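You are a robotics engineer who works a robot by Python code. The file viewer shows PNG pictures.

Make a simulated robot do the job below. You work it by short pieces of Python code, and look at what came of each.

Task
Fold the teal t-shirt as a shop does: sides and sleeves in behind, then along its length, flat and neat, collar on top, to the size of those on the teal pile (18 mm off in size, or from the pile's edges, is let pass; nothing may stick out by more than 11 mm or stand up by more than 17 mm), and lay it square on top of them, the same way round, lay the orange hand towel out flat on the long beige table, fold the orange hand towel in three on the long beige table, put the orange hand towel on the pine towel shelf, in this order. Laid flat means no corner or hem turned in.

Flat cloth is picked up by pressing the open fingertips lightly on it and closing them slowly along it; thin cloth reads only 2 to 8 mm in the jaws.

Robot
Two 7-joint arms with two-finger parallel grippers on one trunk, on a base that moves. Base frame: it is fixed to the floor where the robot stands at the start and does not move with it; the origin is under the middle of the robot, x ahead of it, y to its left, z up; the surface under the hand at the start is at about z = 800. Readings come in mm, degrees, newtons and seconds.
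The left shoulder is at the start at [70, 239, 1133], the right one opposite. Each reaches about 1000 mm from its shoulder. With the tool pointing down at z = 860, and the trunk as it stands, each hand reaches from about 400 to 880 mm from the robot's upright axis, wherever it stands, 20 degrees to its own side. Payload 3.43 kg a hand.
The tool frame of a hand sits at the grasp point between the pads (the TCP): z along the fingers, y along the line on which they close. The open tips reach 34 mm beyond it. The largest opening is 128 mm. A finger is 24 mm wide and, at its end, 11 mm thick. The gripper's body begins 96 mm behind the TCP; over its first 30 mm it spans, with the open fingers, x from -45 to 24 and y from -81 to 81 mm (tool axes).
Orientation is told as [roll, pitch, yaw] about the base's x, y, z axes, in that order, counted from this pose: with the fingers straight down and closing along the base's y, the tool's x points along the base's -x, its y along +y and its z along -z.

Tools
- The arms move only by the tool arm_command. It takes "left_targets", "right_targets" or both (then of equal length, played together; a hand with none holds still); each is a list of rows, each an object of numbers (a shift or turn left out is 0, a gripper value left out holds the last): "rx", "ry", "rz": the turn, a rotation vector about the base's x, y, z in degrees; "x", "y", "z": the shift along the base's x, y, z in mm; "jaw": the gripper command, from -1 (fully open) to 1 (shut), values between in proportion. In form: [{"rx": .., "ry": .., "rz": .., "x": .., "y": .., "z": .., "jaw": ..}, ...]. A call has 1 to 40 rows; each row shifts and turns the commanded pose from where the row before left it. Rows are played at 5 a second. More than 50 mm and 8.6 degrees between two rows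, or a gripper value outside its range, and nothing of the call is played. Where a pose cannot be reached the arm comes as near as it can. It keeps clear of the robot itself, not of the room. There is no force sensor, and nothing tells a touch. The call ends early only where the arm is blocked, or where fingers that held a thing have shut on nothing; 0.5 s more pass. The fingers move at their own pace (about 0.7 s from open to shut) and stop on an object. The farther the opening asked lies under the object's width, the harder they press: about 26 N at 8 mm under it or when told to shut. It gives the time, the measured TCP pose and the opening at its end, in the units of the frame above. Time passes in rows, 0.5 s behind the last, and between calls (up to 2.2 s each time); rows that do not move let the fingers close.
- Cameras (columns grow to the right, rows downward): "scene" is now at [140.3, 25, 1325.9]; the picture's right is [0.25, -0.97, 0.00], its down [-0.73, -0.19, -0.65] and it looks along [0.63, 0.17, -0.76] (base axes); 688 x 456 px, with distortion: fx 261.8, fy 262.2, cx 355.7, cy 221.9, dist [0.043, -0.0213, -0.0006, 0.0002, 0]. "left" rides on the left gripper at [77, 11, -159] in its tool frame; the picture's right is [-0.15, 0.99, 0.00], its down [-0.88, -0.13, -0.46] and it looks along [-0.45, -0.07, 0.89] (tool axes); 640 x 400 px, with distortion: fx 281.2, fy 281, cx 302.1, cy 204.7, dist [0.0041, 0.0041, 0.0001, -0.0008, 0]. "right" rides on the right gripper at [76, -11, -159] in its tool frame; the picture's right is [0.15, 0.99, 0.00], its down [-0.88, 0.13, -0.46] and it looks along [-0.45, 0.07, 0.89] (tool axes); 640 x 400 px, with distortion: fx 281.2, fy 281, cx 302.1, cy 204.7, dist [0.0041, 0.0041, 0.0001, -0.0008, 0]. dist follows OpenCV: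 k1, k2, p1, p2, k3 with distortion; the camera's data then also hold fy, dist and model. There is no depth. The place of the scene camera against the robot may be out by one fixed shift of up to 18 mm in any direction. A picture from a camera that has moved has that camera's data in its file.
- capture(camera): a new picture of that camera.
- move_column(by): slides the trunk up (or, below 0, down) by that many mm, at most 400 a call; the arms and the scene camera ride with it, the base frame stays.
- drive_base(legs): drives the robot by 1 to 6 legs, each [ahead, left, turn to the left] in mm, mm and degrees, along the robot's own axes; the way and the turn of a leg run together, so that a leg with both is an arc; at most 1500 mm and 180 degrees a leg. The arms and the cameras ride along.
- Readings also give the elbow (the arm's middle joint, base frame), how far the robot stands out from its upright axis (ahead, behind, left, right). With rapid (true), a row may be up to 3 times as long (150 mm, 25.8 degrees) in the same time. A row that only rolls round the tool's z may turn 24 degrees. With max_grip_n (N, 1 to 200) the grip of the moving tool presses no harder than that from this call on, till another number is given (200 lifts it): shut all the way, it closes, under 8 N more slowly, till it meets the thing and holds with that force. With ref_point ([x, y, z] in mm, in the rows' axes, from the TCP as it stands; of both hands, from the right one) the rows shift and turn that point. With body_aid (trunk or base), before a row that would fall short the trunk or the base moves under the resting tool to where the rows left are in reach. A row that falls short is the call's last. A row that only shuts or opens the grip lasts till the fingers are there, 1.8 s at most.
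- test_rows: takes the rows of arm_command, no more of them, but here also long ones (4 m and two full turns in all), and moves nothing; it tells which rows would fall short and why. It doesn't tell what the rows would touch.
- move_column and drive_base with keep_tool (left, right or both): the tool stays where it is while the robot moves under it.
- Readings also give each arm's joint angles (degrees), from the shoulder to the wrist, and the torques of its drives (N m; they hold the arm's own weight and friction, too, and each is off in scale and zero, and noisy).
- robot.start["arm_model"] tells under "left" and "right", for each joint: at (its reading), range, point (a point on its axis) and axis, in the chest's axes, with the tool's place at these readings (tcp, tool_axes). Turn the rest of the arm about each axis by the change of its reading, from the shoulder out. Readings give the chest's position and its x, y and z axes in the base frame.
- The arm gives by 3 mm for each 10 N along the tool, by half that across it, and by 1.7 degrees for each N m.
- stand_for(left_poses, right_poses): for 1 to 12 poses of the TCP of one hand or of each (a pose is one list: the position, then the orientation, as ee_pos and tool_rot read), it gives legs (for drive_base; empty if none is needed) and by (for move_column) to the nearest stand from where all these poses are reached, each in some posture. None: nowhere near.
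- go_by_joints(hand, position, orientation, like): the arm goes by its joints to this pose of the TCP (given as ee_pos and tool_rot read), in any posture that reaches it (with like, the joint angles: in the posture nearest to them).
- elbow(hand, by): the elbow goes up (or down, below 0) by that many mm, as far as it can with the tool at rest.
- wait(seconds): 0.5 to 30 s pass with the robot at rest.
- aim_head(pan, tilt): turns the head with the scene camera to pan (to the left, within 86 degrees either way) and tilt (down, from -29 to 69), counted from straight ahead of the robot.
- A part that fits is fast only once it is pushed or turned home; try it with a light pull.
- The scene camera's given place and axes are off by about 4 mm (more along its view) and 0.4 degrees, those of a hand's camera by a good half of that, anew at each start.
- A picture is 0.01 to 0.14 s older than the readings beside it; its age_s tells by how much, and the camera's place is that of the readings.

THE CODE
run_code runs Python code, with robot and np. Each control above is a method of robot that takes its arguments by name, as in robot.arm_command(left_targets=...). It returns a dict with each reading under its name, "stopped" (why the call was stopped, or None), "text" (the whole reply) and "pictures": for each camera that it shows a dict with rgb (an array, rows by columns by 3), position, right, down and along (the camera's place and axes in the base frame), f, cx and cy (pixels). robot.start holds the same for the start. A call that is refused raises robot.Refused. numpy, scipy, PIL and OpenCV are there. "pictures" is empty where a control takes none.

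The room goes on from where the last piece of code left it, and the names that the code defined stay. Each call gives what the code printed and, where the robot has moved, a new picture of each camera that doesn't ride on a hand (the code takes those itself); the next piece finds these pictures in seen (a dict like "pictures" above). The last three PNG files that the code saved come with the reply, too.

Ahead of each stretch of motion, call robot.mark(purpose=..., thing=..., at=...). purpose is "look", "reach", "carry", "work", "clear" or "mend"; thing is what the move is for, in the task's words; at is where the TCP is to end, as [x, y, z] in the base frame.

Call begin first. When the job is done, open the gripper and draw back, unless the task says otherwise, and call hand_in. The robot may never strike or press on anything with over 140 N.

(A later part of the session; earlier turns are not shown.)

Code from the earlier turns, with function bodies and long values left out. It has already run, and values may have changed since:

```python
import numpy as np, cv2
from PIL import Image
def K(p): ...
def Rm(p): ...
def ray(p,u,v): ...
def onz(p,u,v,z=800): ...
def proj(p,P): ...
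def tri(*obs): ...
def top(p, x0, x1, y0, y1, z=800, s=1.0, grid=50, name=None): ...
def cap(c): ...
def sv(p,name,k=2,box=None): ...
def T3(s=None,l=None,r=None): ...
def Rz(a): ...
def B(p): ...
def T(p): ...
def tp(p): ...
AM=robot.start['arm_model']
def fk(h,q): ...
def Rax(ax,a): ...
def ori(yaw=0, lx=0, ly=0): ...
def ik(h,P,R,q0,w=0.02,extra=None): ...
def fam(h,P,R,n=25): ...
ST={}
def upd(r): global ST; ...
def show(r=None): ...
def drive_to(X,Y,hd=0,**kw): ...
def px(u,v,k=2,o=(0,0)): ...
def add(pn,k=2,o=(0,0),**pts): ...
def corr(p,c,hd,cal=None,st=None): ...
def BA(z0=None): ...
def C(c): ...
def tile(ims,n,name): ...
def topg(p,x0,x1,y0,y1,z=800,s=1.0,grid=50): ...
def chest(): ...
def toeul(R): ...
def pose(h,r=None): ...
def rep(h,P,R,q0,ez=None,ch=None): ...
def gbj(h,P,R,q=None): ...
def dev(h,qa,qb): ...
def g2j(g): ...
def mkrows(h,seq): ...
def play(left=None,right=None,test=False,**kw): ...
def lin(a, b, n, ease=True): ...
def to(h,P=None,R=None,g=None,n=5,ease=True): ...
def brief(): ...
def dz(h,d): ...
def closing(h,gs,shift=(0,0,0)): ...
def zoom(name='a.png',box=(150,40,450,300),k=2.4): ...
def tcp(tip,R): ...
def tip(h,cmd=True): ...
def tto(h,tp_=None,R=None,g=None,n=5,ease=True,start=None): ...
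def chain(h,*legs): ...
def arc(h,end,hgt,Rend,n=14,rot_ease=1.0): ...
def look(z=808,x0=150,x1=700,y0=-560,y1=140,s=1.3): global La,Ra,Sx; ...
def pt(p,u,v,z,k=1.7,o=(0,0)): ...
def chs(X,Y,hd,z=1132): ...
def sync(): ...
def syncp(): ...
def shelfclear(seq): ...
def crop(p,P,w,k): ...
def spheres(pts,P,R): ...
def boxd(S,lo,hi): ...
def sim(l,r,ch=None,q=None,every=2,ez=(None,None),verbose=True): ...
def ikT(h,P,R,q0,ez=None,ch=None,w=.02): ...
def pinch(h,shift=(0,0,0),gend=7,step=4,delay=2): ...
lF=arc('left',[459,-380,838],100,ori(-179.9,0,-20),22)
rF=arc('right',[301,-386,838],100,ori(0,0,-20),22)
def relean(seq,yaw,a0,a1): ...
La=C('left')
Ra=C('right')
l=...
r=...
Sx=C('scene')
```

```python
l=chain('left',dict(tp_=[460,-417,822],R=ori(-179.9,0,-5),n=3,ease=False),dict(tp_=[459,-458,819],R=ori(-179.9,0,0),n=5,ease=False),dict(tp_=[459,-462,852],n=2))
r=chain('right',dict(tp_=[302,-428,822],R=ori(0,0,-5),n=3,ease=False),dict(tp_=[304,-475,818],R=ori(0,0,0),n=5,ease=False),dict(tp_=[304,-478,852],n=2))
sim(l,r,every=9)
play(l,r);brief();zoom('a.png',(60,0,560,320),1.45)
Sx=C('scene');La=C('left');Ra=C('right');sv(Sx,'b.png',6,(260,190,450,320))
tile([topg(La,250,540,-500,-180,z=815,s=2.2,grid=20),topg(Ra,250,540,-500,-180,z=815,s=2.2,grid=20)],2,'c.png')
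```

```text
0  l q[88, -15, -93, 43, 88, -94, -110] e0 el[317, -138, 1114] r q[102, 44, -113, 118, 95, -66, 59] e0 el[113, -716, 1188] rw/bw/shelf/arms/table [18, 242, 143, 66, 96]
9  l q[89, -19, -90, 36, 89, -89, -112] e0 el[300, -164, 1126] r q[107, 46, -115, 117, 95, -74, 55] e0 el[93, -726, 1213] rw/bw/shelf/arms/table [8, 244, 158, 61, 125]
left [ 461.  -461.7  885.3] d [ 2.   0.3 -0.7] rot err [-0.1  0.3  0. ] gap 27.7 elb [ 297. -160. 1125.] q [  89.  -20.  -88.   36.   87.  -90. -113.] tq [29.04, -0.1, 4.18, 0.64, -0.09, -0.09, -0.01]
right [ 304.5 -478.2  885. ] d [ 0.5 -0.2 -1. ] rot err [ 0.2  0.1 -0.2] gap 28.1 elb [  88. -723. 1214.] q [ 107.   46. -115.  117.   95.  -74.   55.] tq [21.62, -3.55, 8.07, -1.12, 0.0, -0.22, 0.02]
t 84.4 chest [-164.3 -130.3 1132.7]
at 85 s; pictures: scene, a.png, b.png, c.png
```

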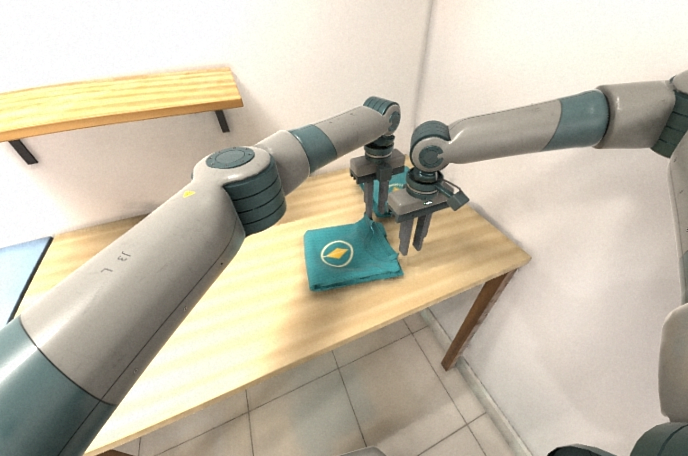

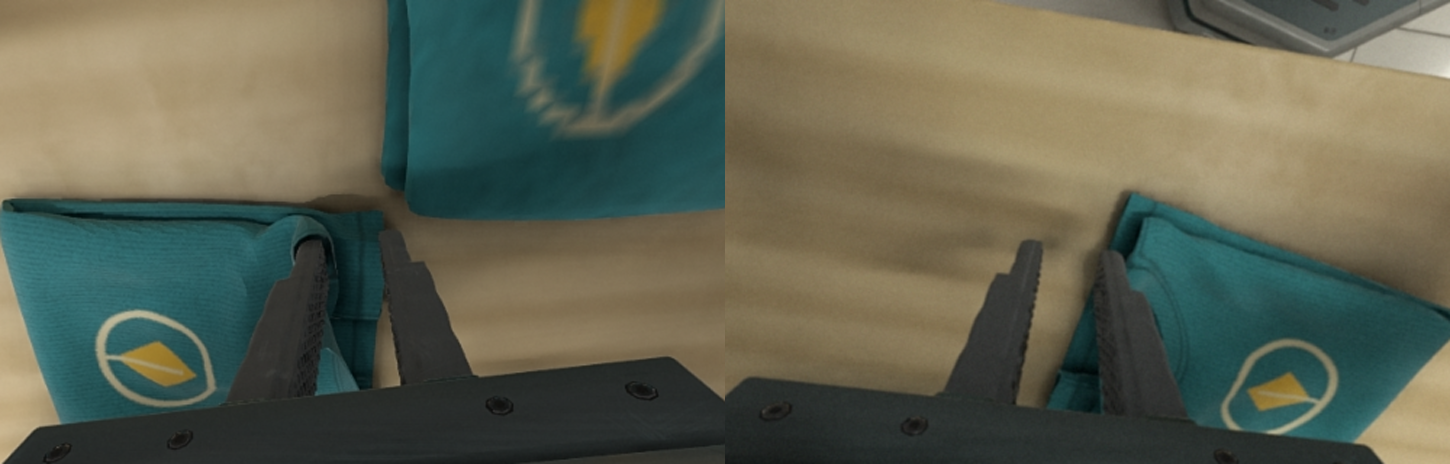

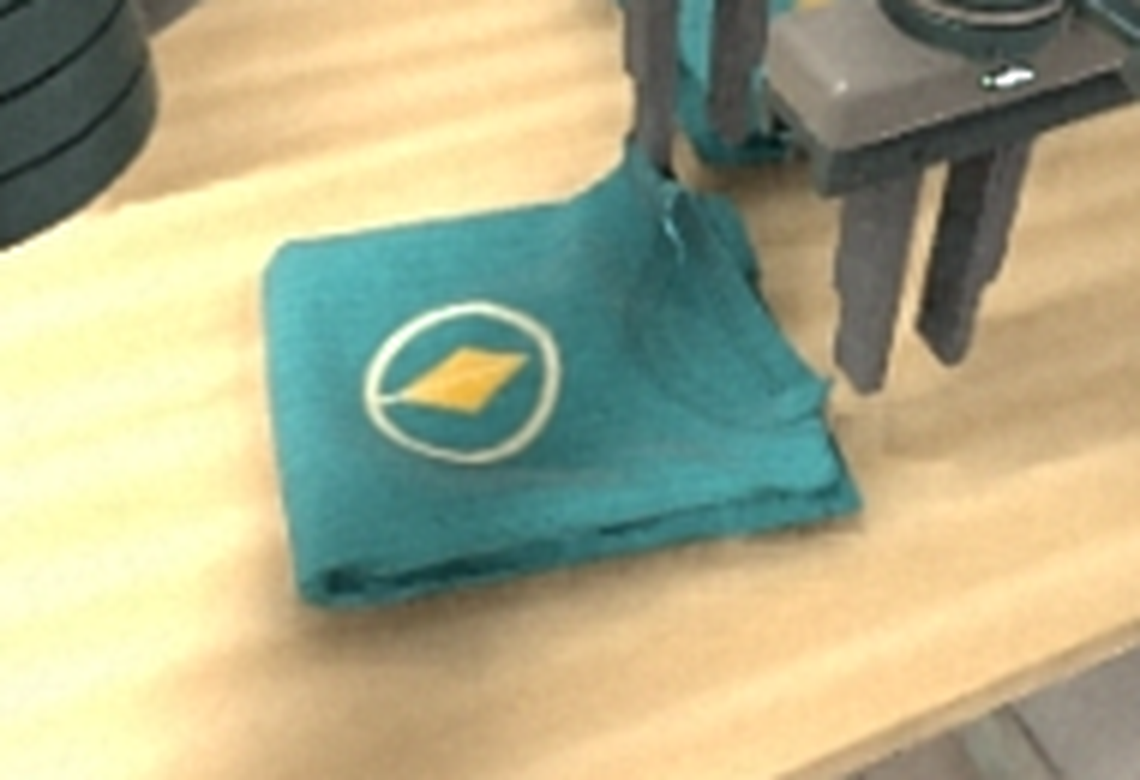

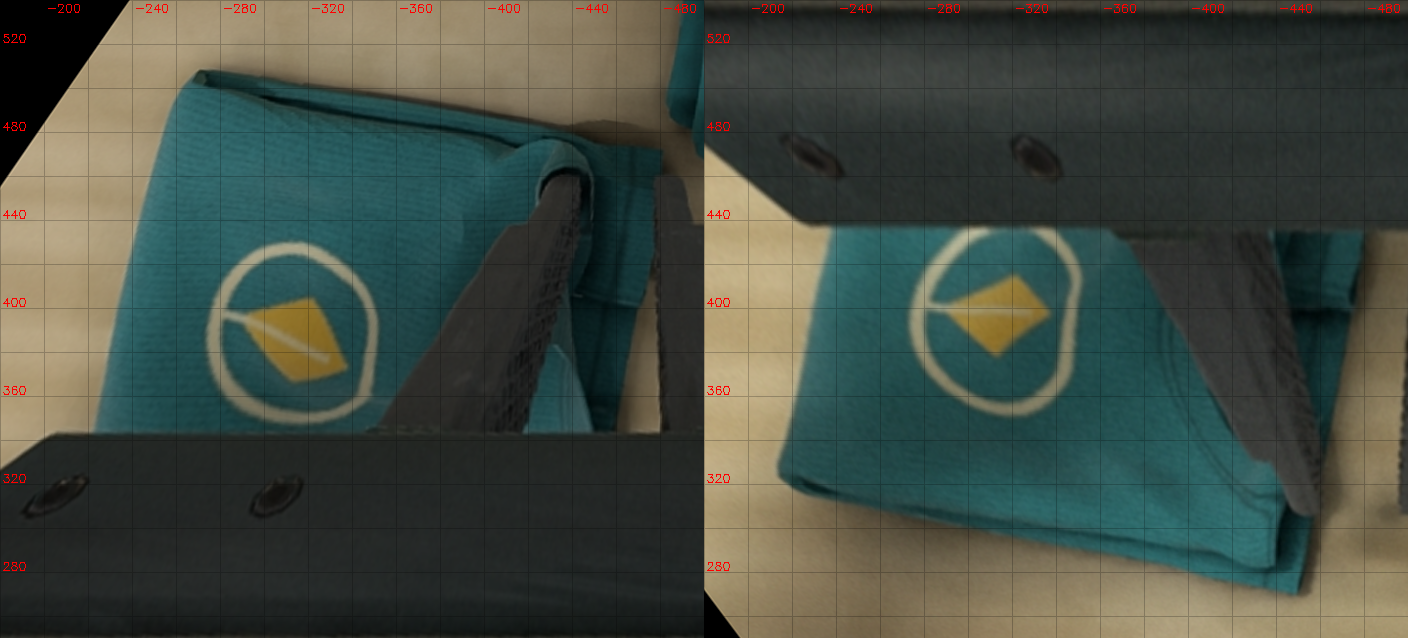

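```python
def svb(p,name,k,box,gain=1.5):
    im=np.clip(p['rgb'][box[1]:box[3],box[0]:box[2]].astype(float)*gain,0,255).astype(np.uint8)
    Image.fromarray(im).resize((int(im.shape[1]*k),int(im.shape[0]*k)),Image.LANCZOS).save(name)
svb(La,'a.png',6,(200,120,380,290),1.8);svb(Sx,'b.png',12,(340,195,420,265),1.1)
```

```text
at 85 s; pictures: a.png, b.png
```

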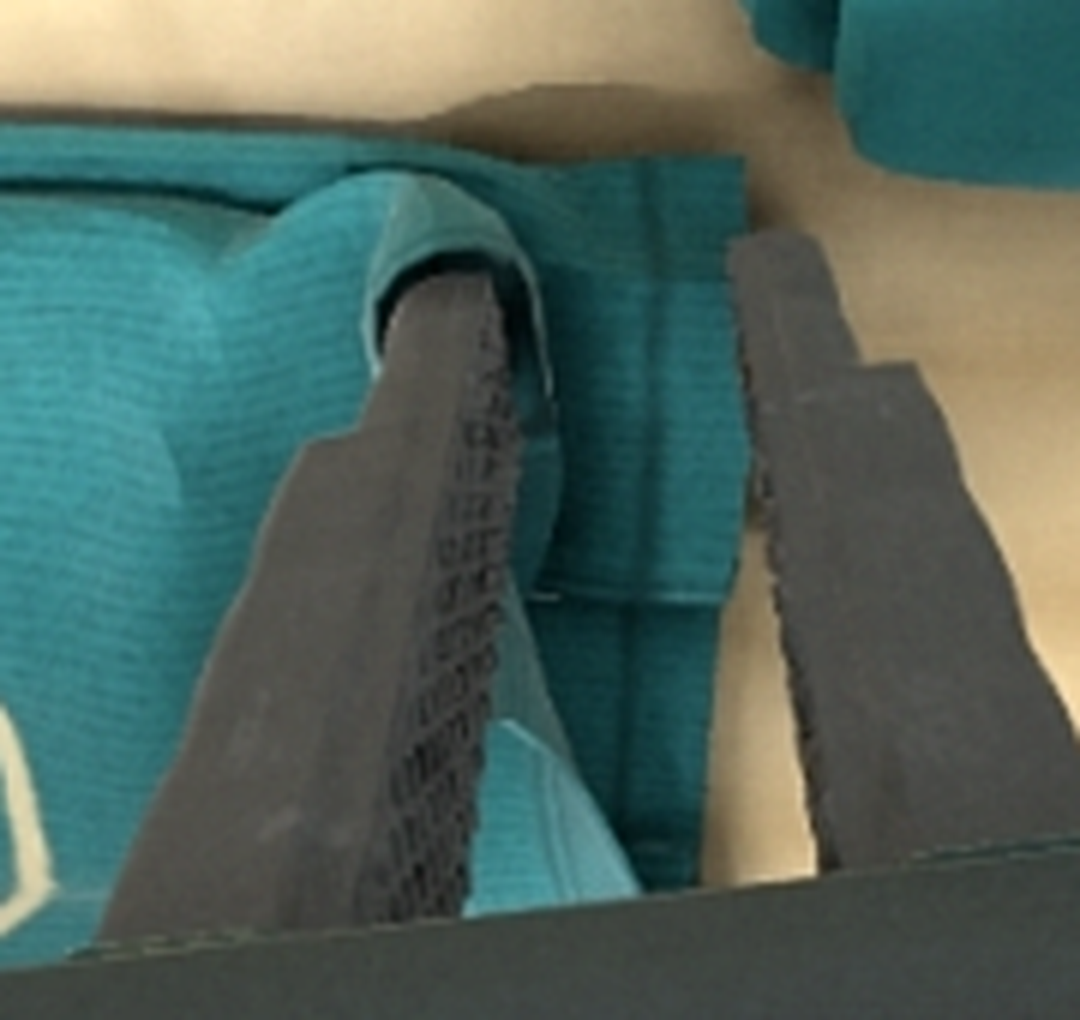

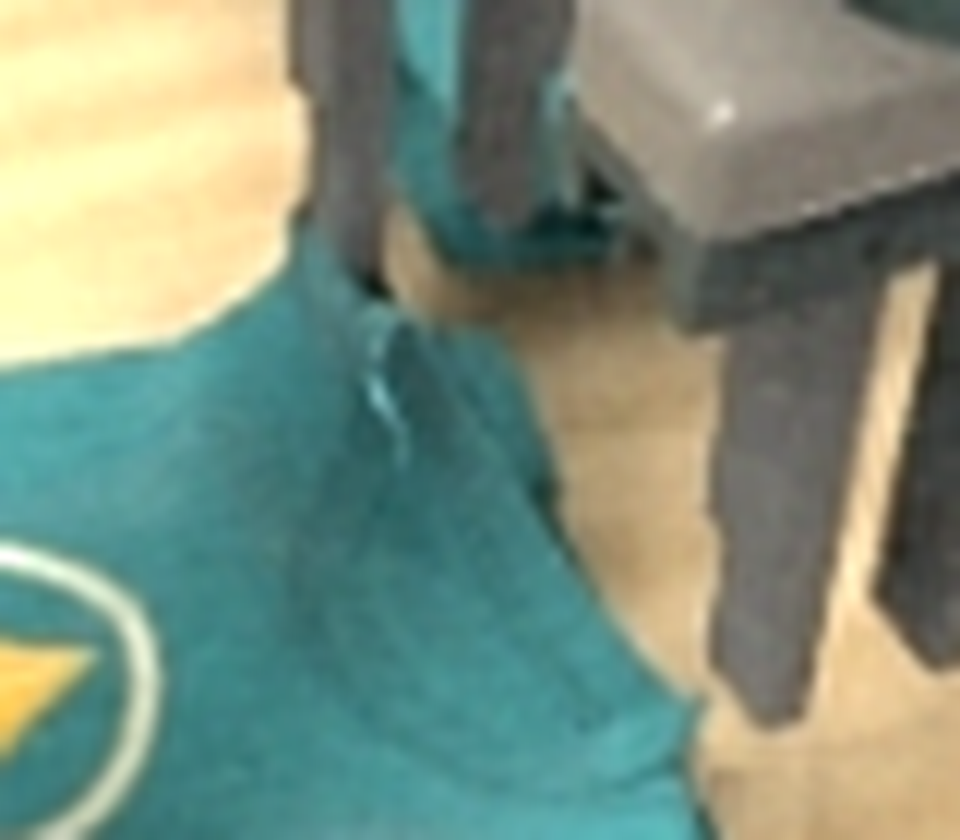

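```python
l=chain('left',dict(tp_=[432,-466,860],n=4,ease=False),dict(tp_=[426,-484,872],n=3))
sim(l,None,every=6)
robot.mark(purpose="mend",thing="teal t-shirt",at=B(l[-1][0]).tolist())
play(l,None);brief();zoom('a.png',(60,0,560,320),1.45)
Sx=C('scene');La=C('left');Ra=C('right');sv(Sx,'b.png',6,(260,190,450,320))
tile([topg(La,250,540,-520,-200,z=815,s=2.2,grid=20),topg(Ra,250,540,-520,-200,z=815,s=2.2,grid=20)],2,'c.png')
```

```text
0  l q[89, -19, -88, 39, 87, -90, -111] e0 el[303, -160, 1124] r q[107, 46, -115, 117, 95, -74, 55] e0 el[93, -727, 1211] rw/bw/shelf/arms/table [7, 251, 158, 56, 125]
6  l q[90, -21, -87, 39, 88, -92, -108] e0 el[293, -173, 1134] r q[107, 46, -115, 117, 95, -74, 55] e0 el[93, -727, 1211] rw/bw/shelf/arms/table [7, 277, 179, 28, 125]
left [ 428.2 -483.7  905. ] d [ 2.2  0.3 -1. ] rot err [-0.   0.2  0.1] gap 27.7 elb [ 290. -170. 1138.] q [  91.  -21.  -88.   39.   89.  -91. -108.] tq [28.27, -0.41, 5.04, 0.17, -0.11, -0.05, -0.06]
right [ 304.4 -478.   884.9] d [ 0.4 -0.  -1.1] rot err [ 0.2  0.1 -0.2] gap 28.1 elb [  89. -723. 1214.] q [ 107.   46. -115.  117.   95.  -74.   55.] tq [21.19, -3.39, 8.08, -1.54, -0.02, -0.19, -0.03]
t 86.8 chest [-164.4 -130.3 1132.9]
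at 87 s; pictures: scene, a.png, b.png, c.png
```

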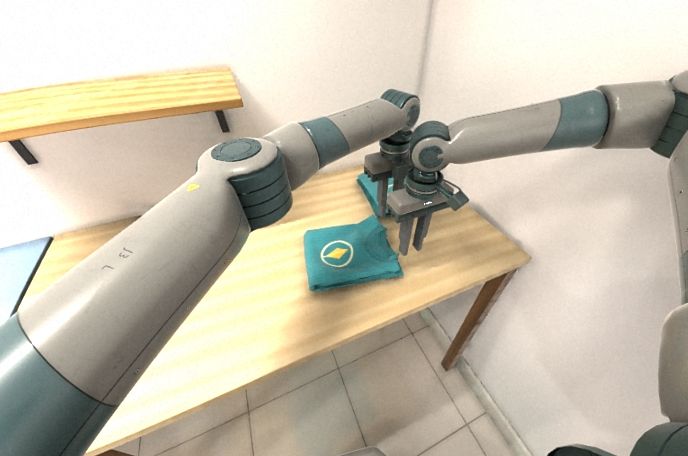

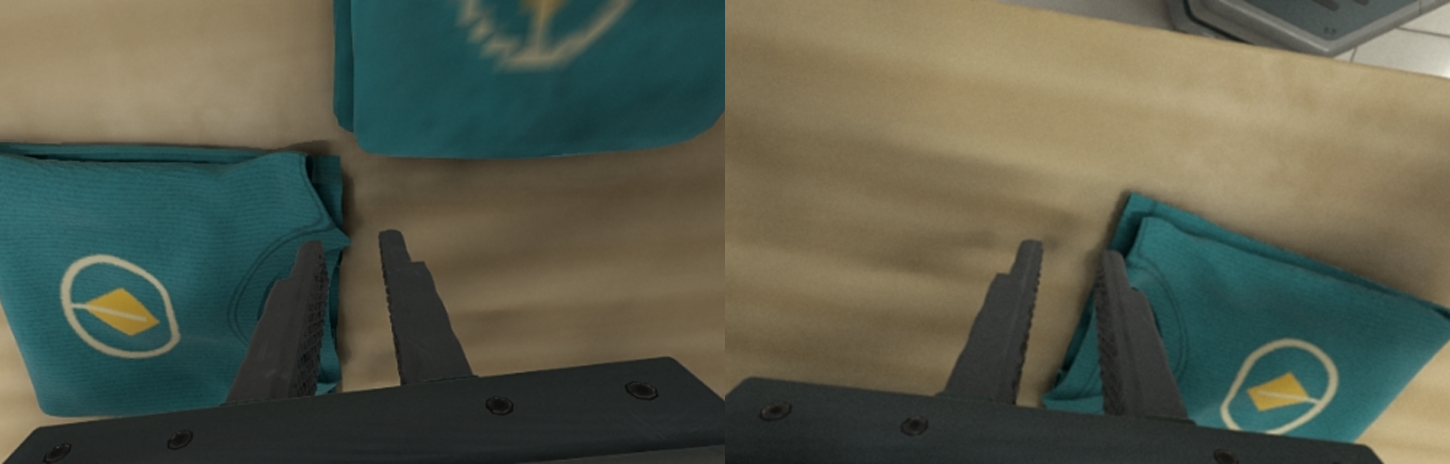

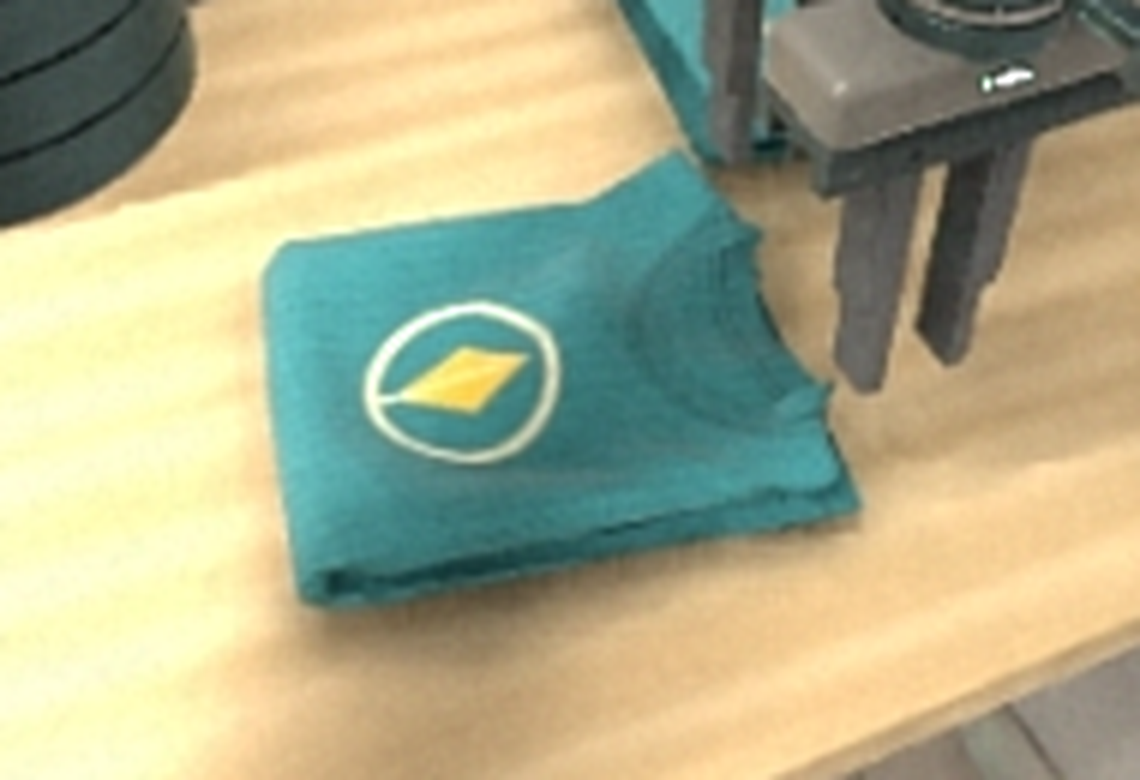

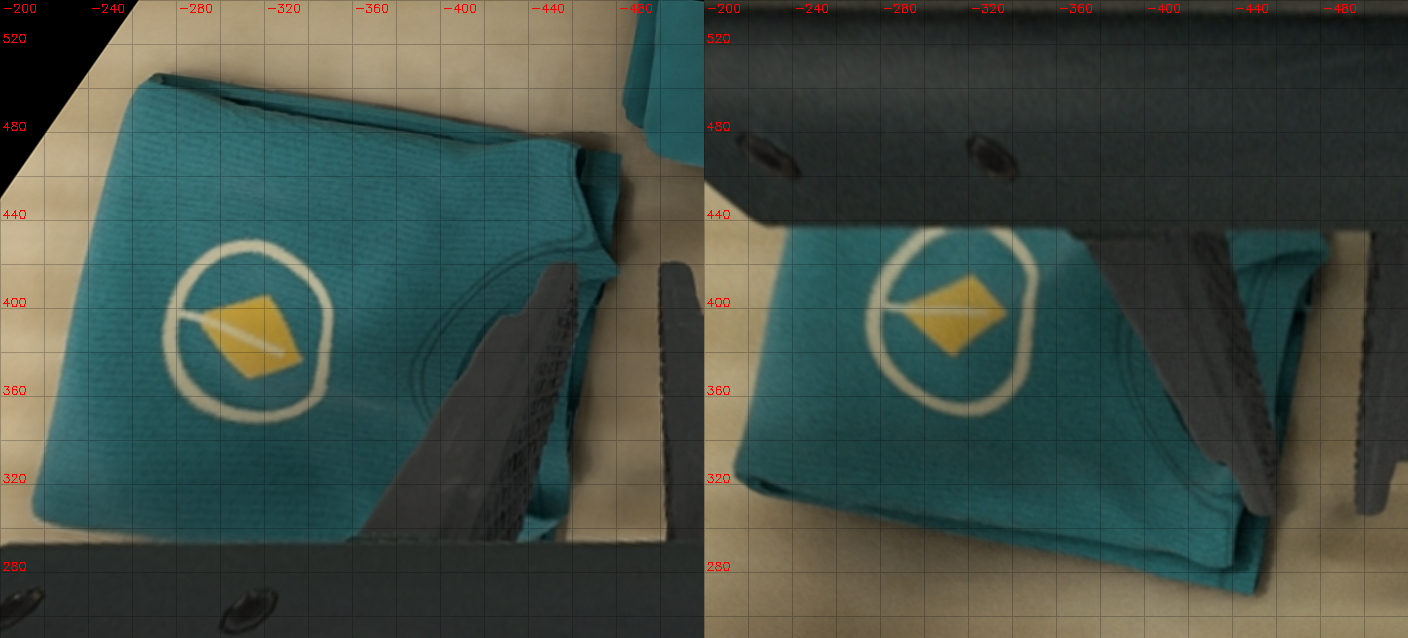

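```python
svb(La,'a.png',3.6,(30,80,400,310),1.7);svb(Ra,'b.png',3.6,(230,110,600,330),1.7)
svb(Sx,'c.png',11,(295,205,415,300),1.0)
print(La['position'],Ra['position'],Sx['position'])
```

```text
[ 505.84287538 -495.19530256 1064.6643902 ] [ 223.80521452 -488.94653176 1047.86329478] [ -37.86380019 -188.5135277  1335.9896945 ]
at 87 s; pictures: a.png, b.png, c.png
```

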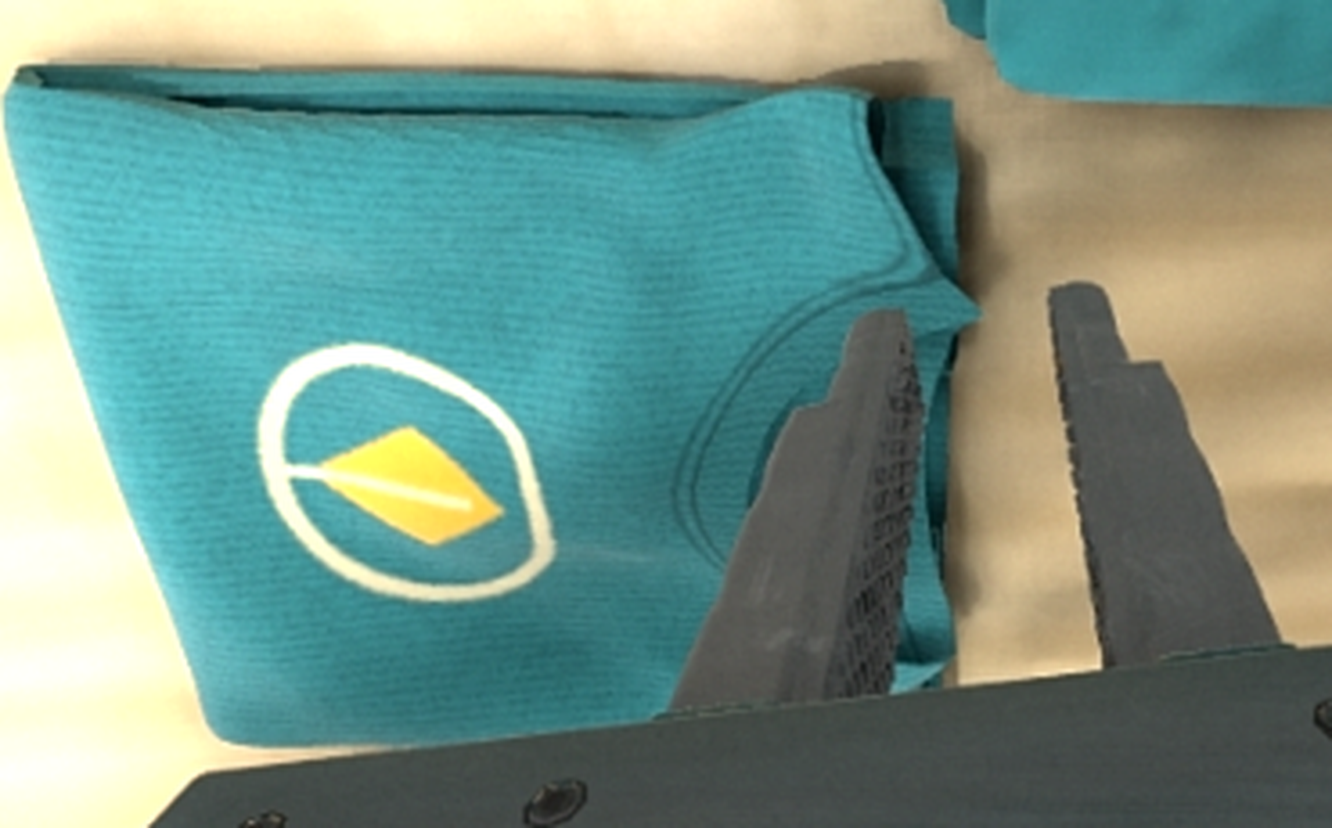

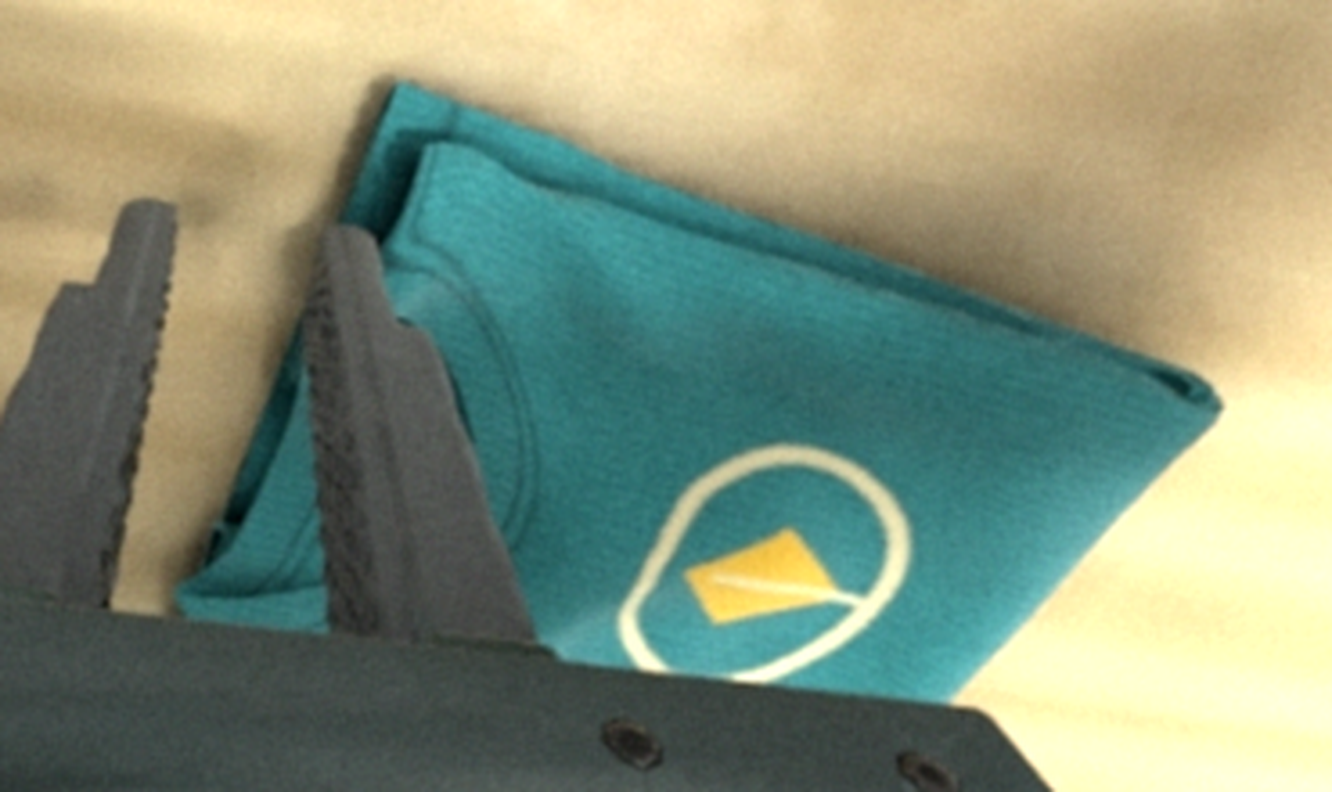

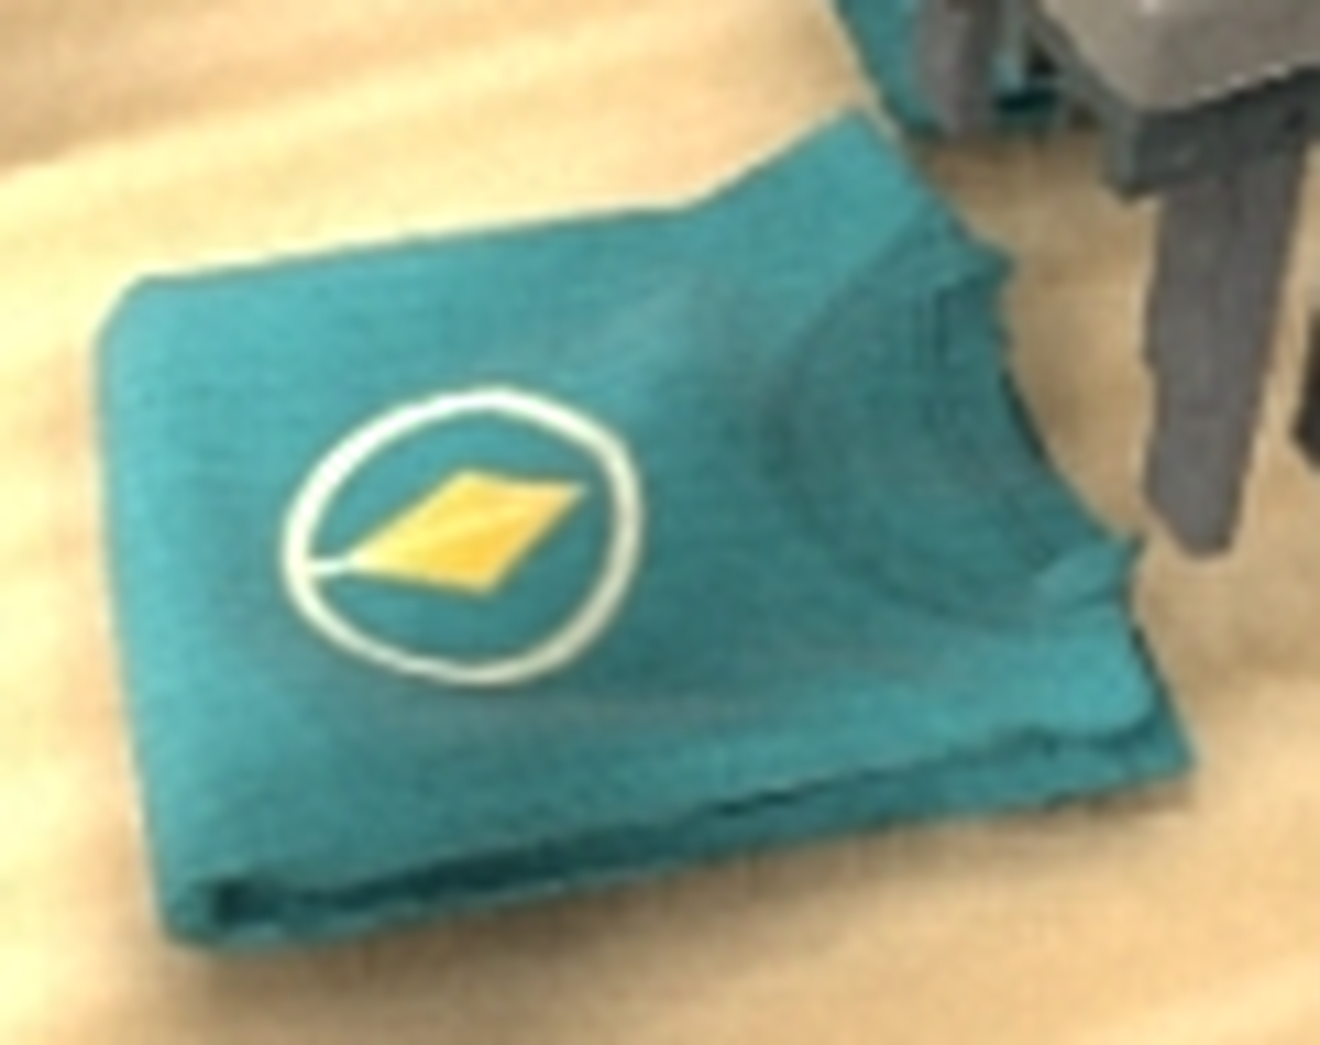

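```python
def T3(l=None,r=None,s=None):
    o=[]
    if l:o.append((La,*px(*l,3.6,(30,80))))
    if r:o.append((Ra,*px(*r,3.6,(230,110))))
    if s:o.append((Sx,*px(*s,11,(295,205))))
    X,e=tri(*o);return np.round(X,1),e
for n,a in dict(stem=((285,471),(862,603),(308,567)),dfar=((413,427),(716,626),(468,470)),dnear=((434,546),(790,528),(487,594)),dtip=((503,512),(683,574),(586,486)),colF=((980,316),(174,597),(1018,266)),colN=((947,658),None,(1143,540)),shF=((866,97),None,(862,106)),hemN=(None,(399,80),(1196,768)),shN=(None,(428,144),(1160,712)),foldN=(None,(1215,392),(170,925)),foldF=((15,75),None,(125,285)),neck=((672,492),(535,500),(757,430))).items(): print(n,*T3(*a))
print('hemF',pt(La,951,100,806,3.6,(30,80)),'hem mid',pt(La,957,255,805,3.6,(30,80)))
for uv in((100,420),(150,570),(205,715)): print('fold',pt(La,*uv,812,3.6,(30,80)))
```

```text
stem [ 399.2 -282.9  817.3] [array([-1. , -0.6]), array([ 0.5, -0.4]), array([ 0.4, -0. ])]
dfar [ 409.  -326.5  822. ] [array([-1.1, -0.5]), array([ 0.2, -1. ]), array([ 0.3, -0.2])]
dnear [ 372.3 -317.4  821.5] [array([-0.7, -0.8]), array([ 0.9, -1.2]), array([ 0.3, -0.4])]
dtip [ 385.2 -347.5  831.2] [array([-0.2, -0.7]), array([ 1. , -0.8]), array([ 0.3, -0.3])]
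colF [ 419.  -482.1  821.7] [array([ 0.3, -1. ]), array([ 2.4, -1.8]), array([ 0.5, -0.8])]
colN [ 318.  -457.3  830.4] [array([-0.3, -0.1]), array([ 0.1, -0. ])]
shF [ 476.1 -464.5  834.4] [array([-0.9, -0.4]), array([0.2, 0. ])]
hemN [ 272.2 -447.1  805.9] [array([0.3, 1. ]), array([0.3, 0.2])]
shN [ 281.6 -440.6  819.6] [array([-0.2, -0.6]), array([-0.2, -0.1])]
foldN [ 317.2 -225.   820.5] [array([-0. , -0.3]), array([-0.1, -0.1])]
foldF [ 506.2 -269.3  817.8] [array([-2.8, -1. ]), array([0.5, 0.4])]
neck [ 380.1 -390.9  825.7] [array([-0.4,  1. ]), array([-1. ,  7.1]), array([0.8, 2.5])]
hemF [ 468.4 -481.8  806. ] hem mid [ 429.6 -477.2  805. ]
fold [ 418.5 -236.3  812. ]
fold [ 369.9 -223.9  812. ]
fold [ 314.2 -212.2  812. ]
at 87 s; pictures: none, as the robot has not moved
```

```python
UA=-100.5
uu=np.array([np.cos(np.radians(UA)),np.sin(np.radians(UA)),0]);vv=np.array([-uu[1],uu[0],0])
def UV(u,v,z): return uu*u+vv*v+[0,0,z]
PA=-5.2
pa=np.array([np.cos(np.radians(PA)),np.sin(np.radians(PA)),0]);pb=np.array([-pa[1],pa[0],0])
def AB(a,b,z): return pa*a+pb*b+[0,0,z]
def pair(c,ang,half=79,lean=0,g=0.):
    # c: tip midpoint; ang: direction fold->collar ; lean>0: body toward the collar side
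    d=np.array([np.cos(np.radians(ang)),np.sin(np.radians(ang)),0]);s=np.array([-d[1],d[0],0])
    Rl=ori(ang-90,lean*d[0],lean*d[1]);Rr=ori(ang+90,lean*d[0],lean*d[1])
    return (tcp(np.array(c)+half*s,Rl),Rl,g),(tcp(np.array(c)-half*s,Rr),Rr,g)
keys=[(UV(331,453,850),UA,0),(UV(331,453,808),UA,0),(UV(290,453,930),UA,-10),(UV(290,453,1020),UA,-15),([410,-450,1030],-70,-20),([440,-520,1030],-35,-20),(AB(500,-534,1020),PA,-20),(AB(560,-534,940),PA,-10),(AB(666,-534,850),PA,0),(AB(700,-534,880),PA,0)]
lk=[pair(c,a,lean=le)[0] for c,a,le in keys];rk=[pair(c,a,lean=le)[1] for c,a,le in keys]
for st in[(-40,-150,-24),(-10,-130,-30)]:
    print(st);sim(lk,rk,ch=chs(*st),every=1,ez=(1150,1300))
```

```text
(-40, -150, -24)
0  l q[93, 11, -96, 95, 92, -85, -83] e0 el[533, -93, 1150] r q[116, 20, -123, 132, 95, -57, 90] e0 el[222, -667, 1300] rw/bw/shelf/arms/table [67, 216, -43, 66, 123]
1  l q[89, 10, -98, 94, 89, -82, -83] e0 el[533, -95, 1125] r q[112, 19, -126, 132, 88, -56, 93] e0 el[239, -665, 1268] rw/bw/shelf/arms/table [69, 216, -29, 66, 81]
2  l q[97, 23, -89, 106, 96, -82, -83] e0 el[549, -6, 1181] r q[124, 10, -113, 127, 110, -69, 90] e0 el[240, -591, 1359] rw/bw/shelf/arms/table [143, 200, -43, 66, 202]
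3  l q[102, 25, -83, 105, 102, -84, -85] e0 el[544, 14, 1221] r q[131, 10, -107, 121, 122, -80, 84] e0 el[209, -575, 1407] rw/bw/shelf/arms/table [159, 205, -3, 66, 290]
4  l q[104, 21, -85, 106, 93, -81, -50] e0 el[538, -12, 1238] r q[131, 26, -110, 128, 107, -84, 49] e0 el[146, -671, 1386] rw/bw/shelf/arms/table [63, 211, 15, 66, 297]
5  l q[108, 11, -89, 100, 89, -87, -11] e0 el[514, -81, 1268] r q[127, 43, -112, 121, 95, -79, -4] e0 el[71, -758, 1324] rw/bw/shelf/arms/table [-24, 235, 49, 66, 297]
6  l q[110, -2, -93, 89, 91, -94, 18] e0 el[472, -169, 1279] r q[120, 50, -110, 108, 97, -72, -53] e0 el[44, -790, 1273] rw/bw/shelf/arms/table [-56, 277, 77, 66, 287]
7  l q[101, 0, -95, 77, 92, -89, 5] e0 el[496, -163, 1211] r q[110, 39, -111, 90, 101, -73, -61] e0 el[136, -760, 1243] rw/bw/shelf/arms/table [-26, 235, 9, 66, 212]
8  l q[90, -7, -94, 40, 94, -87, -25] e0 el[477, -209, 1133] r q[96, 17, -109, 46, 106, -81, -82] e0 el[273, -657, 1162] rw/bw/shelf/arms/table [17, 103, 15, 66, 123]
9  l q[92, -17, -94, 12, 94, -91, -42] e0 el[427, -267, 1143] r q[94, 6, -108, 23, 108, -87, -94] e0 el[314, -591, 1155] rw/bw/shelf/arms/table [14, 69, 79, 66, 153]
(-10, -130, -30)
0  l q[93, 15, -96, 100, 92, -85, -75] e0 el[577, -106, 1150] r q[116, 19, -122, 133, 95, -57, 86] e0 el[207, -662, 1300] rw/bw/shelf/arms/table [72, 172, -56, 66, 123]
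1  l q[89, 14, -98, 100, 88, -82, -75] e0 el[577, -107, 1125] r q[111, 17, -125, 132, 87, -56, 90] e0 el[225, -661, 1268] rw/bw/shelf/arms/table [73, 172, -33, 66, 81]
2  l q[97, 26, -89, 112, 95, -82, -75] e0 el[596, -19, 1182] r q[124, 9, -112, 128, 110, -69, 88] e0 el[229, -586, 1362] rw/bw/shelf/arms/table [148, 153, -42, 66, 202]
3  l q[103, 29, -82, 111, 102, -84, -76] e0 el[591, 2, 1223] r q[132, 9, -105, 123, 121, -79, 82] e0 el[198, -568, 1411] rw/bw/shelf/arms/table [166, 158, -8, 66, 290]
4  l q[105, 24, -85, 111, 92, -82, -41] e0 el[583, -27, 1242] r q[131, 24, -108, 128, 106, -83, 46] e0 el[129, -661, 1387] rw/bw/shelf/arms/table [73, 166, 9, 66, 297]
5  l q[109, 14, -89, 105, 89, -89, -4] e0 el[556, -98, 1271] r q[126, 40, -110, 121, 95, -77, -8] e0 el[56, -740, 1325] rw/bw/shelf/arms/table [-6, 193, 42, 66, 297]
6  l q[110, 1, -93, 92, 92, -95, 25] e0 el[508, -184, 1282] r q[118, 47, -107, 106, 98, -72, -57] e0 el[35, -769, 1272] rw/bw/shelf/arms/table [-35, 241, 64, 66, 287]
7  l q[101, 5, -95, 83, 92, -90, 12] e0 el[540, -169, 1214] r q[109, 35, -109, 88, 101, -74, -64] e0 el[130, -742, 1241] rw/bw/shelf/arms/table [-8, 209, -10, 66, 212]
8  l q[91, 3, -95, 54, 94, -87, -14] e0 el[539, -186, 1138] r q[95, 12, -108, 43, 106, -82, -85] e0 el[273, -637, 1158] rw/bw/shelf/arms/table [17, 103, -43, 66, 123]
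9  l q[93, 0, -94, 43, 95, -89, -22] e0 el[526, -204, 1151] r q[93, -3, -107, 11, 107, -89, -102] e1 el[328, -545, 1143] rw/bw/shelf/arms/table [14, 69, -36, 66, 153]
at 87 s; pictures: none, as the robot has not moved
```

```python
import time,io,contextlib
def simm(l,r,ch,q=None,ez=(None,None)):
    q=dict(q or {h:ST[h+'_joint angles'] for h in('left','right')});out=[]
    for i in range(len(l)):
        S={};E=0;lim=99
        for k,(h,s) in enumerate((('left',l),('right',r))):
            P,R,g=s[i];q[h],e,pts=ikT(h,P,R,q[h],ez[k] if i==0 else None,ch);S[h]=spheres(pts,P,R);E=max(E,e)
            lo,hi=np.array(AM[h]['range']).T;lim=min(lim,(q[h]-lo).min(),(hi-q[h]).min())
        A=np.r_[S['left'],S['right']]
        aa=(np.linalg.norm(S['left'][:,None,:3]-S['right'][None,:,:3],axis=2)-S['left'][:,None,3]-S['right'][None,:,3]).min()
        out.append([(S['right'][:12,1]-S['right'][:12,3]).min()+810,boxd(A,[546,-204,1148],[810,359,1168]),aa,lim,-E])
    return np.array(out)
keys=[(UV(331,453,850),UA,0),(UV(331,453,808),UA,0),(UV(290,453,930),UA,0),([395,-385,1020],-90,0),([430,-450,1030],-60,5),([450,-520,1030],-30,15),(AB(500,-534,1020),PA,20),(AB(560,-534,940),PA,15),(AB(666,-534,850),PA,0),(AB(690,-534,880),PA,0)]
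lk=[pair(c,a,lean=le)[0] for c,a,le in keys];rk=[pair(c,a,lean=le)[1] for c,a,le in keys]
t0=time.time()
for z in(1132,1280):
  for st in[(-80,-200,-22),(-60,-160,-26),(-100,-240,-24),(-50,-230,-14),(-100,-200,-32)]:
    o=simm(lk,rk,chs(*st,z),ez=(z+20,z+170));print(z,st,'wall',o[:,0].round().astype(int).tolist(),'shelf',o[:,1].round().astype(int).tolist(),o[:,2:].min(0).round(),o[:,4].argmin())
print(time.time()-t0)
```

```text
1132 (-80, -200, -22) wall [87, 91, 109, 72, -4, -10, 23, 46, 89, 95] shelf [-9, -5, -1, 46, 65, 69, 66, 41, 47, 80] [66.  3. -0.] 9
1132 (-60, -160, -26) wall [94, 97, 117, 85, 20, 21, 57, 82, 97, 98] shelf [-35, -26, -20, 34, 51, 53, 49, 21, 22, 46] [66.  2. -6.] 9
1132 (-100, -240, -24) wall [88, 94, 110, 72, -10, -18, 19, 49, 97, 99] shelf [-2, 2, 8, 50, 67, 71, 67, 39, 34, 50] [ 66.   2. -11.] 9
1132 (-50, -230, -14) wall [75, 81, 95, 48, -46, -67, -50, -35, -12, 9] shelf [-12, -7, -2, 48, 68, 70, 66, 38, 37, 59] [66.  3. -0.] 0
1132 (-100, -200, -32) wall [109, 113, 132, 100, 32, 43, 104, 102, 108, 112] shelf [-25, -19, -14, 33, 51, 54, 50, 20, 10, 23] [ 66.   0. -40.] 9
1280 (-80, -200, -22) wall [202, 186, 184, 124, 16, -8, 20, 56, 97, 98] shelf [61, 43, 89, 123, 162, 169, 165, 117, 99, 123] [66.  0. -6.] 9
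1280 (-60, -160, -26) wall [198, 182, 188, 133, 36, 21, 53, 90, 98, 102] shelf [52, 33, 85, 123, 162, 163, 158, 108, 76, 104] [ 66.   0. -13.] 9
1280 (-100, -240, -24) wall [223, 204, 188, 127, 13, -17, 15, 57, 99, 101] shelf [61, 44, 89, 123, 162, 172, 170, 124, 92, 102] [ 66.   0. -18.] 9
1280 (-50, -230, -14) wall [195, 176, 187, 118, -14, -58, -42, -18, 18, 33] shelf [59, 41, 89, 123, 162, 171, 167, 118, 89, 109] [66.  0. -5.] 0
1280 (-100, -200, -32) wall [236, 216, 206, 151, 50, 39, 90, 102, 112, 115] shelf [53, 35, 84, 123, 162, 167, 164, 117, 78, 85] [ 66.   0. -47.] 9
3.887516736984253
at 87 s; pictures: none, as the robot has not moved
```

```python
syncp()
(Pl,Rl,_),(Pr,Rr,_)=pair(UV(331,453,845),UA)
l=tto('left',Pl+34*Rl[:,2],Rl,g=50,n=6);r=tto('right',Pr+34*Rr[:,2],Rr,g=50,n=6)
sim(l,r,every=5)
robot.mark(purpose="reach",thing="teal t-shirt",at=B(UV(331,532,843)).tolist())
play(l,r)
play(tto('left',UV(331,532,819),n=3),tto('right',UV(331,374,819),n=3));brief();zoom('a.png')
```

```text
0  l q[90, -20, -89, 40, 89, -91, -109] e0 el[298, -166, 1134] r q[107, 45, -115, 117, 95, -74, 58] e0 el[100, -722, 1212] rw/bw/shelf/arms/table [12, 271, 172, 32, 123]
5  l q[88, -11, -90, 50, 88, -89, -118] e0 el[333, -110, 1120] r q[106, 36, -113, 118, 95, -72, 77] e0 el[151, -676, 1216] rw/bw/shelf/arms/table [58, 242, 122, 48, 118]
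left [ 462.1 -422.3  854. ] d [-0.7  0.1  1. ] rot err [ 0.2  0.2 -0.1] gap 49.5 elb [ 329. -108. 1110.] q [  87.  -12.  -91.   49.   88.  -88. -118.] tq [28.7, -0.64, 5.53, 0.62, -0.18, -0.05, 0.01]
right [ 307.9 -393.4  853.5] d [0.5 0.2 0.5] rot err [0.1 0.2 0.2] gap 50.2 elb [ 152. -671. 1207.] q [ 104.   36. -115.  118.   92.  -70.   78.] tq [22.15, -1.04, 7.59, -0.86, -0.1, -0.15, 0.01]
t 89.9 chest [-164.1 -129.7 1133.7]
at 90 s; pictures: scene, a.png
```

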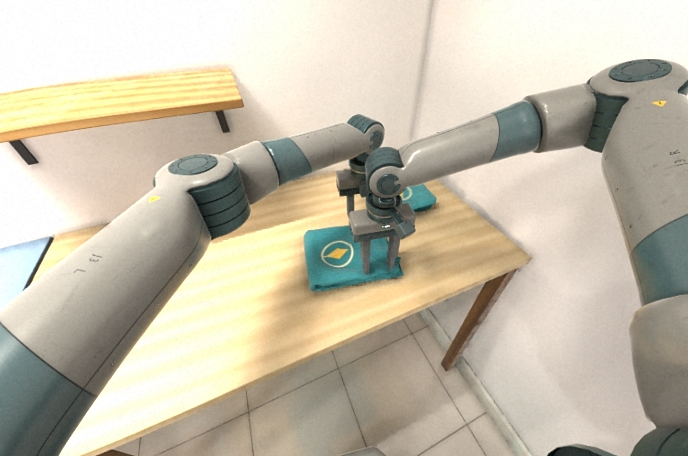

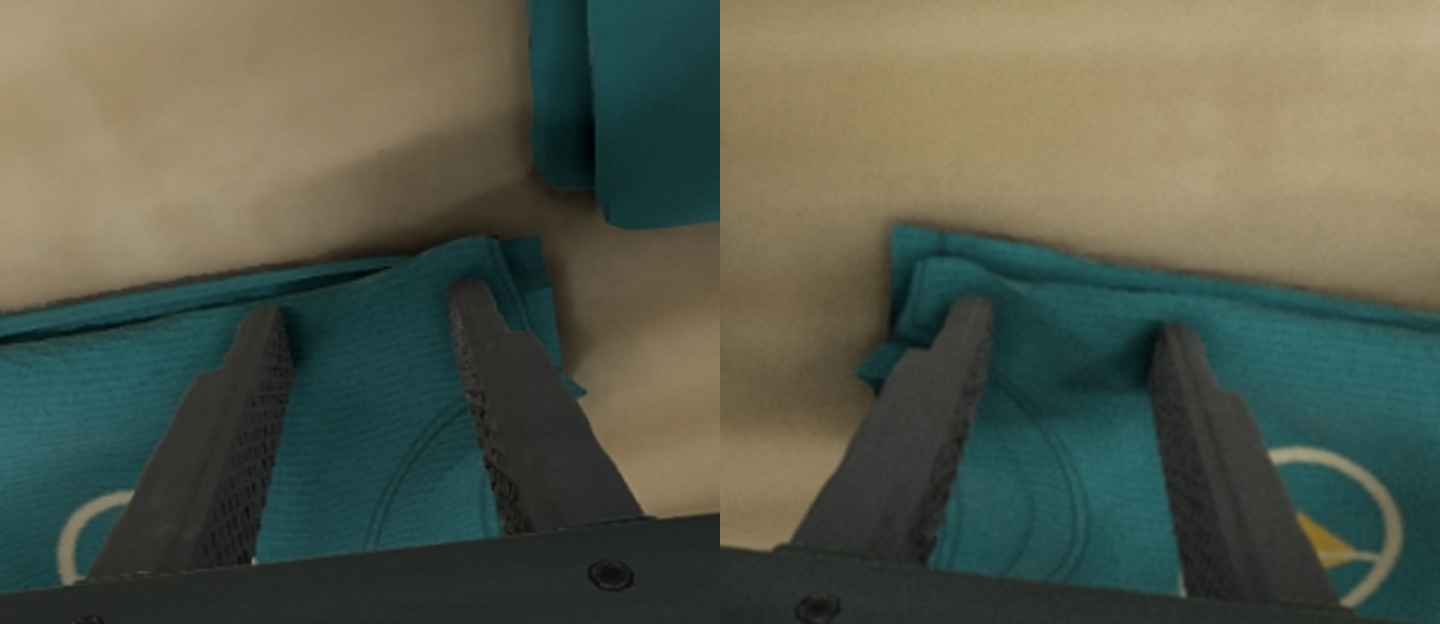

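```python
play(tto('left',UV(332,533,807),n=3),tto('right',UV(332,373,807),n=3));brief();zoom('b.png')
```

```text
left [ 462.3 -422.9  843.5] d [-1.3  0.6  2.5] rot err [ 0.2  0.2 -0. ] gap 49.8 elb [ 326. -111. 1103.] q [  86.  -12.  -92.   48.   87.  -87. -118.] tq [25.92, -1.33, 4.65, 0.06, -0.23, -0.04, -0.02]
right [ 306.3 -393.8  843.6] d [0.  0.6 2.6] rot err [0.1 0.1 0.2] gap 49.8 elb [ 153. -671. 1201.] q [ 103.   36. -116.  118.   91.  -69.   78.] tq [20.04, -0.6, 6.12, -0.71, 0.12, -0.2, -0.06]
t 90.8 chest [-164.8 -129.3 1133.9]
at 91 s; pictures: scene, b.png
```

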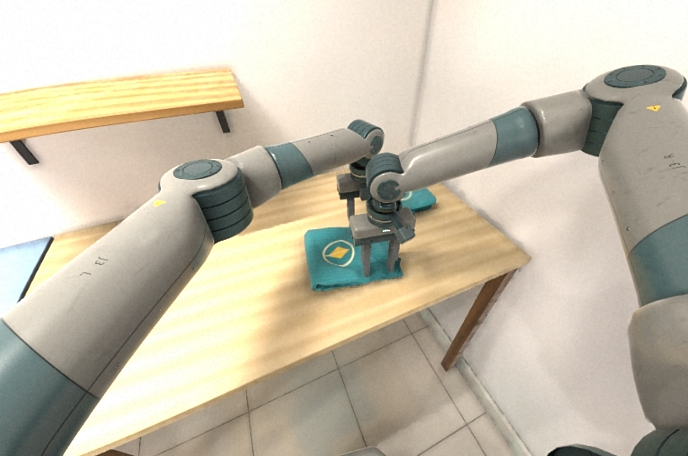

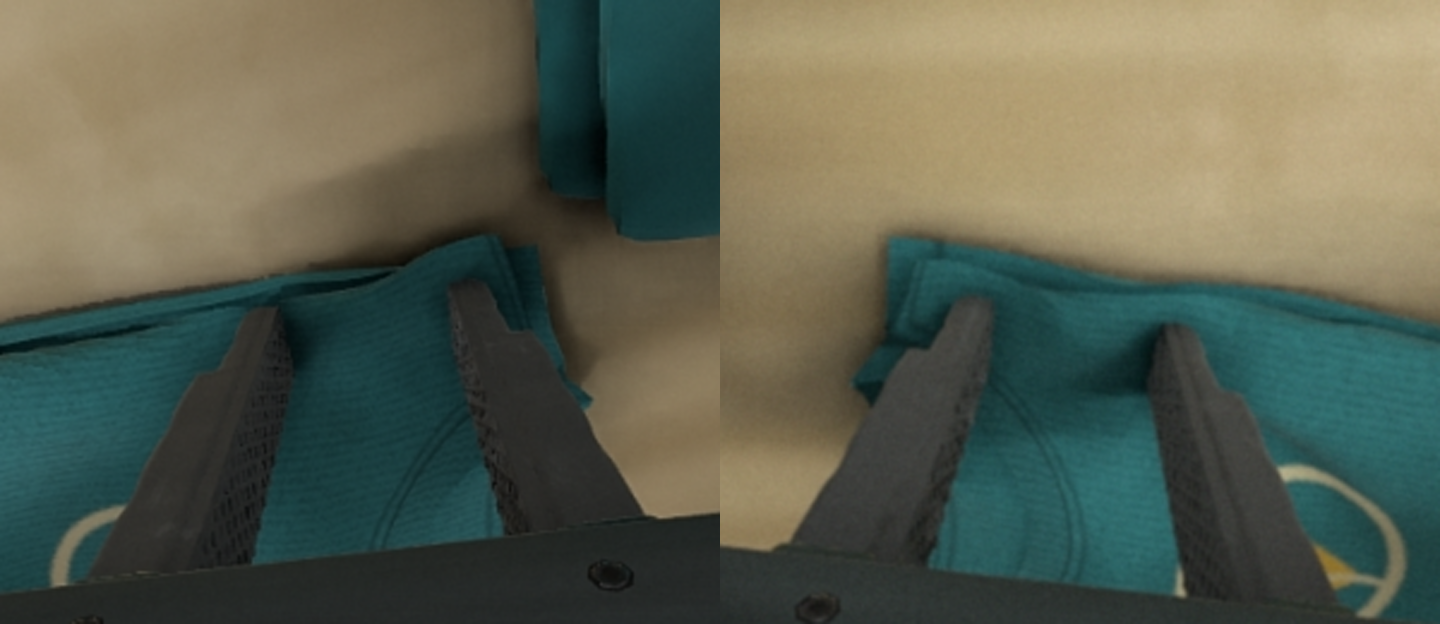

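```python
gs=[42,34,26]
play(closing('left',gs),closing('right',gs));brief();zoom('b.png')
```

```text
left [ 462.5 -423.1  843.2] d [-1.   0.5  2.2] rot err [ 0.1 -0.   0. ] gap 25.7 elb [ 327. -111. 1103.] q [  86.  -12.  -92.   48.   87.  -87. -118.] tq [25.57, -1.32, 4.36, 0.27, -0.12, -0.14, -0.08]
right [ 306.7 -394.   843.3] d [0.5 0.4 2.3] rot err [-0.1  0.1  0.2] gap 27.1 elb [ 155. -671. 1201.] q [ 103.   36. -116.  118.   91.  -69.   78.] tq [20.91, -1.74, 6.06, -1.06, 0.09, -0.14, 0.02]
t 92.5 chest [-165.1 -129.1 1133.7]
at 93 s; pictures: scene, b.png
```

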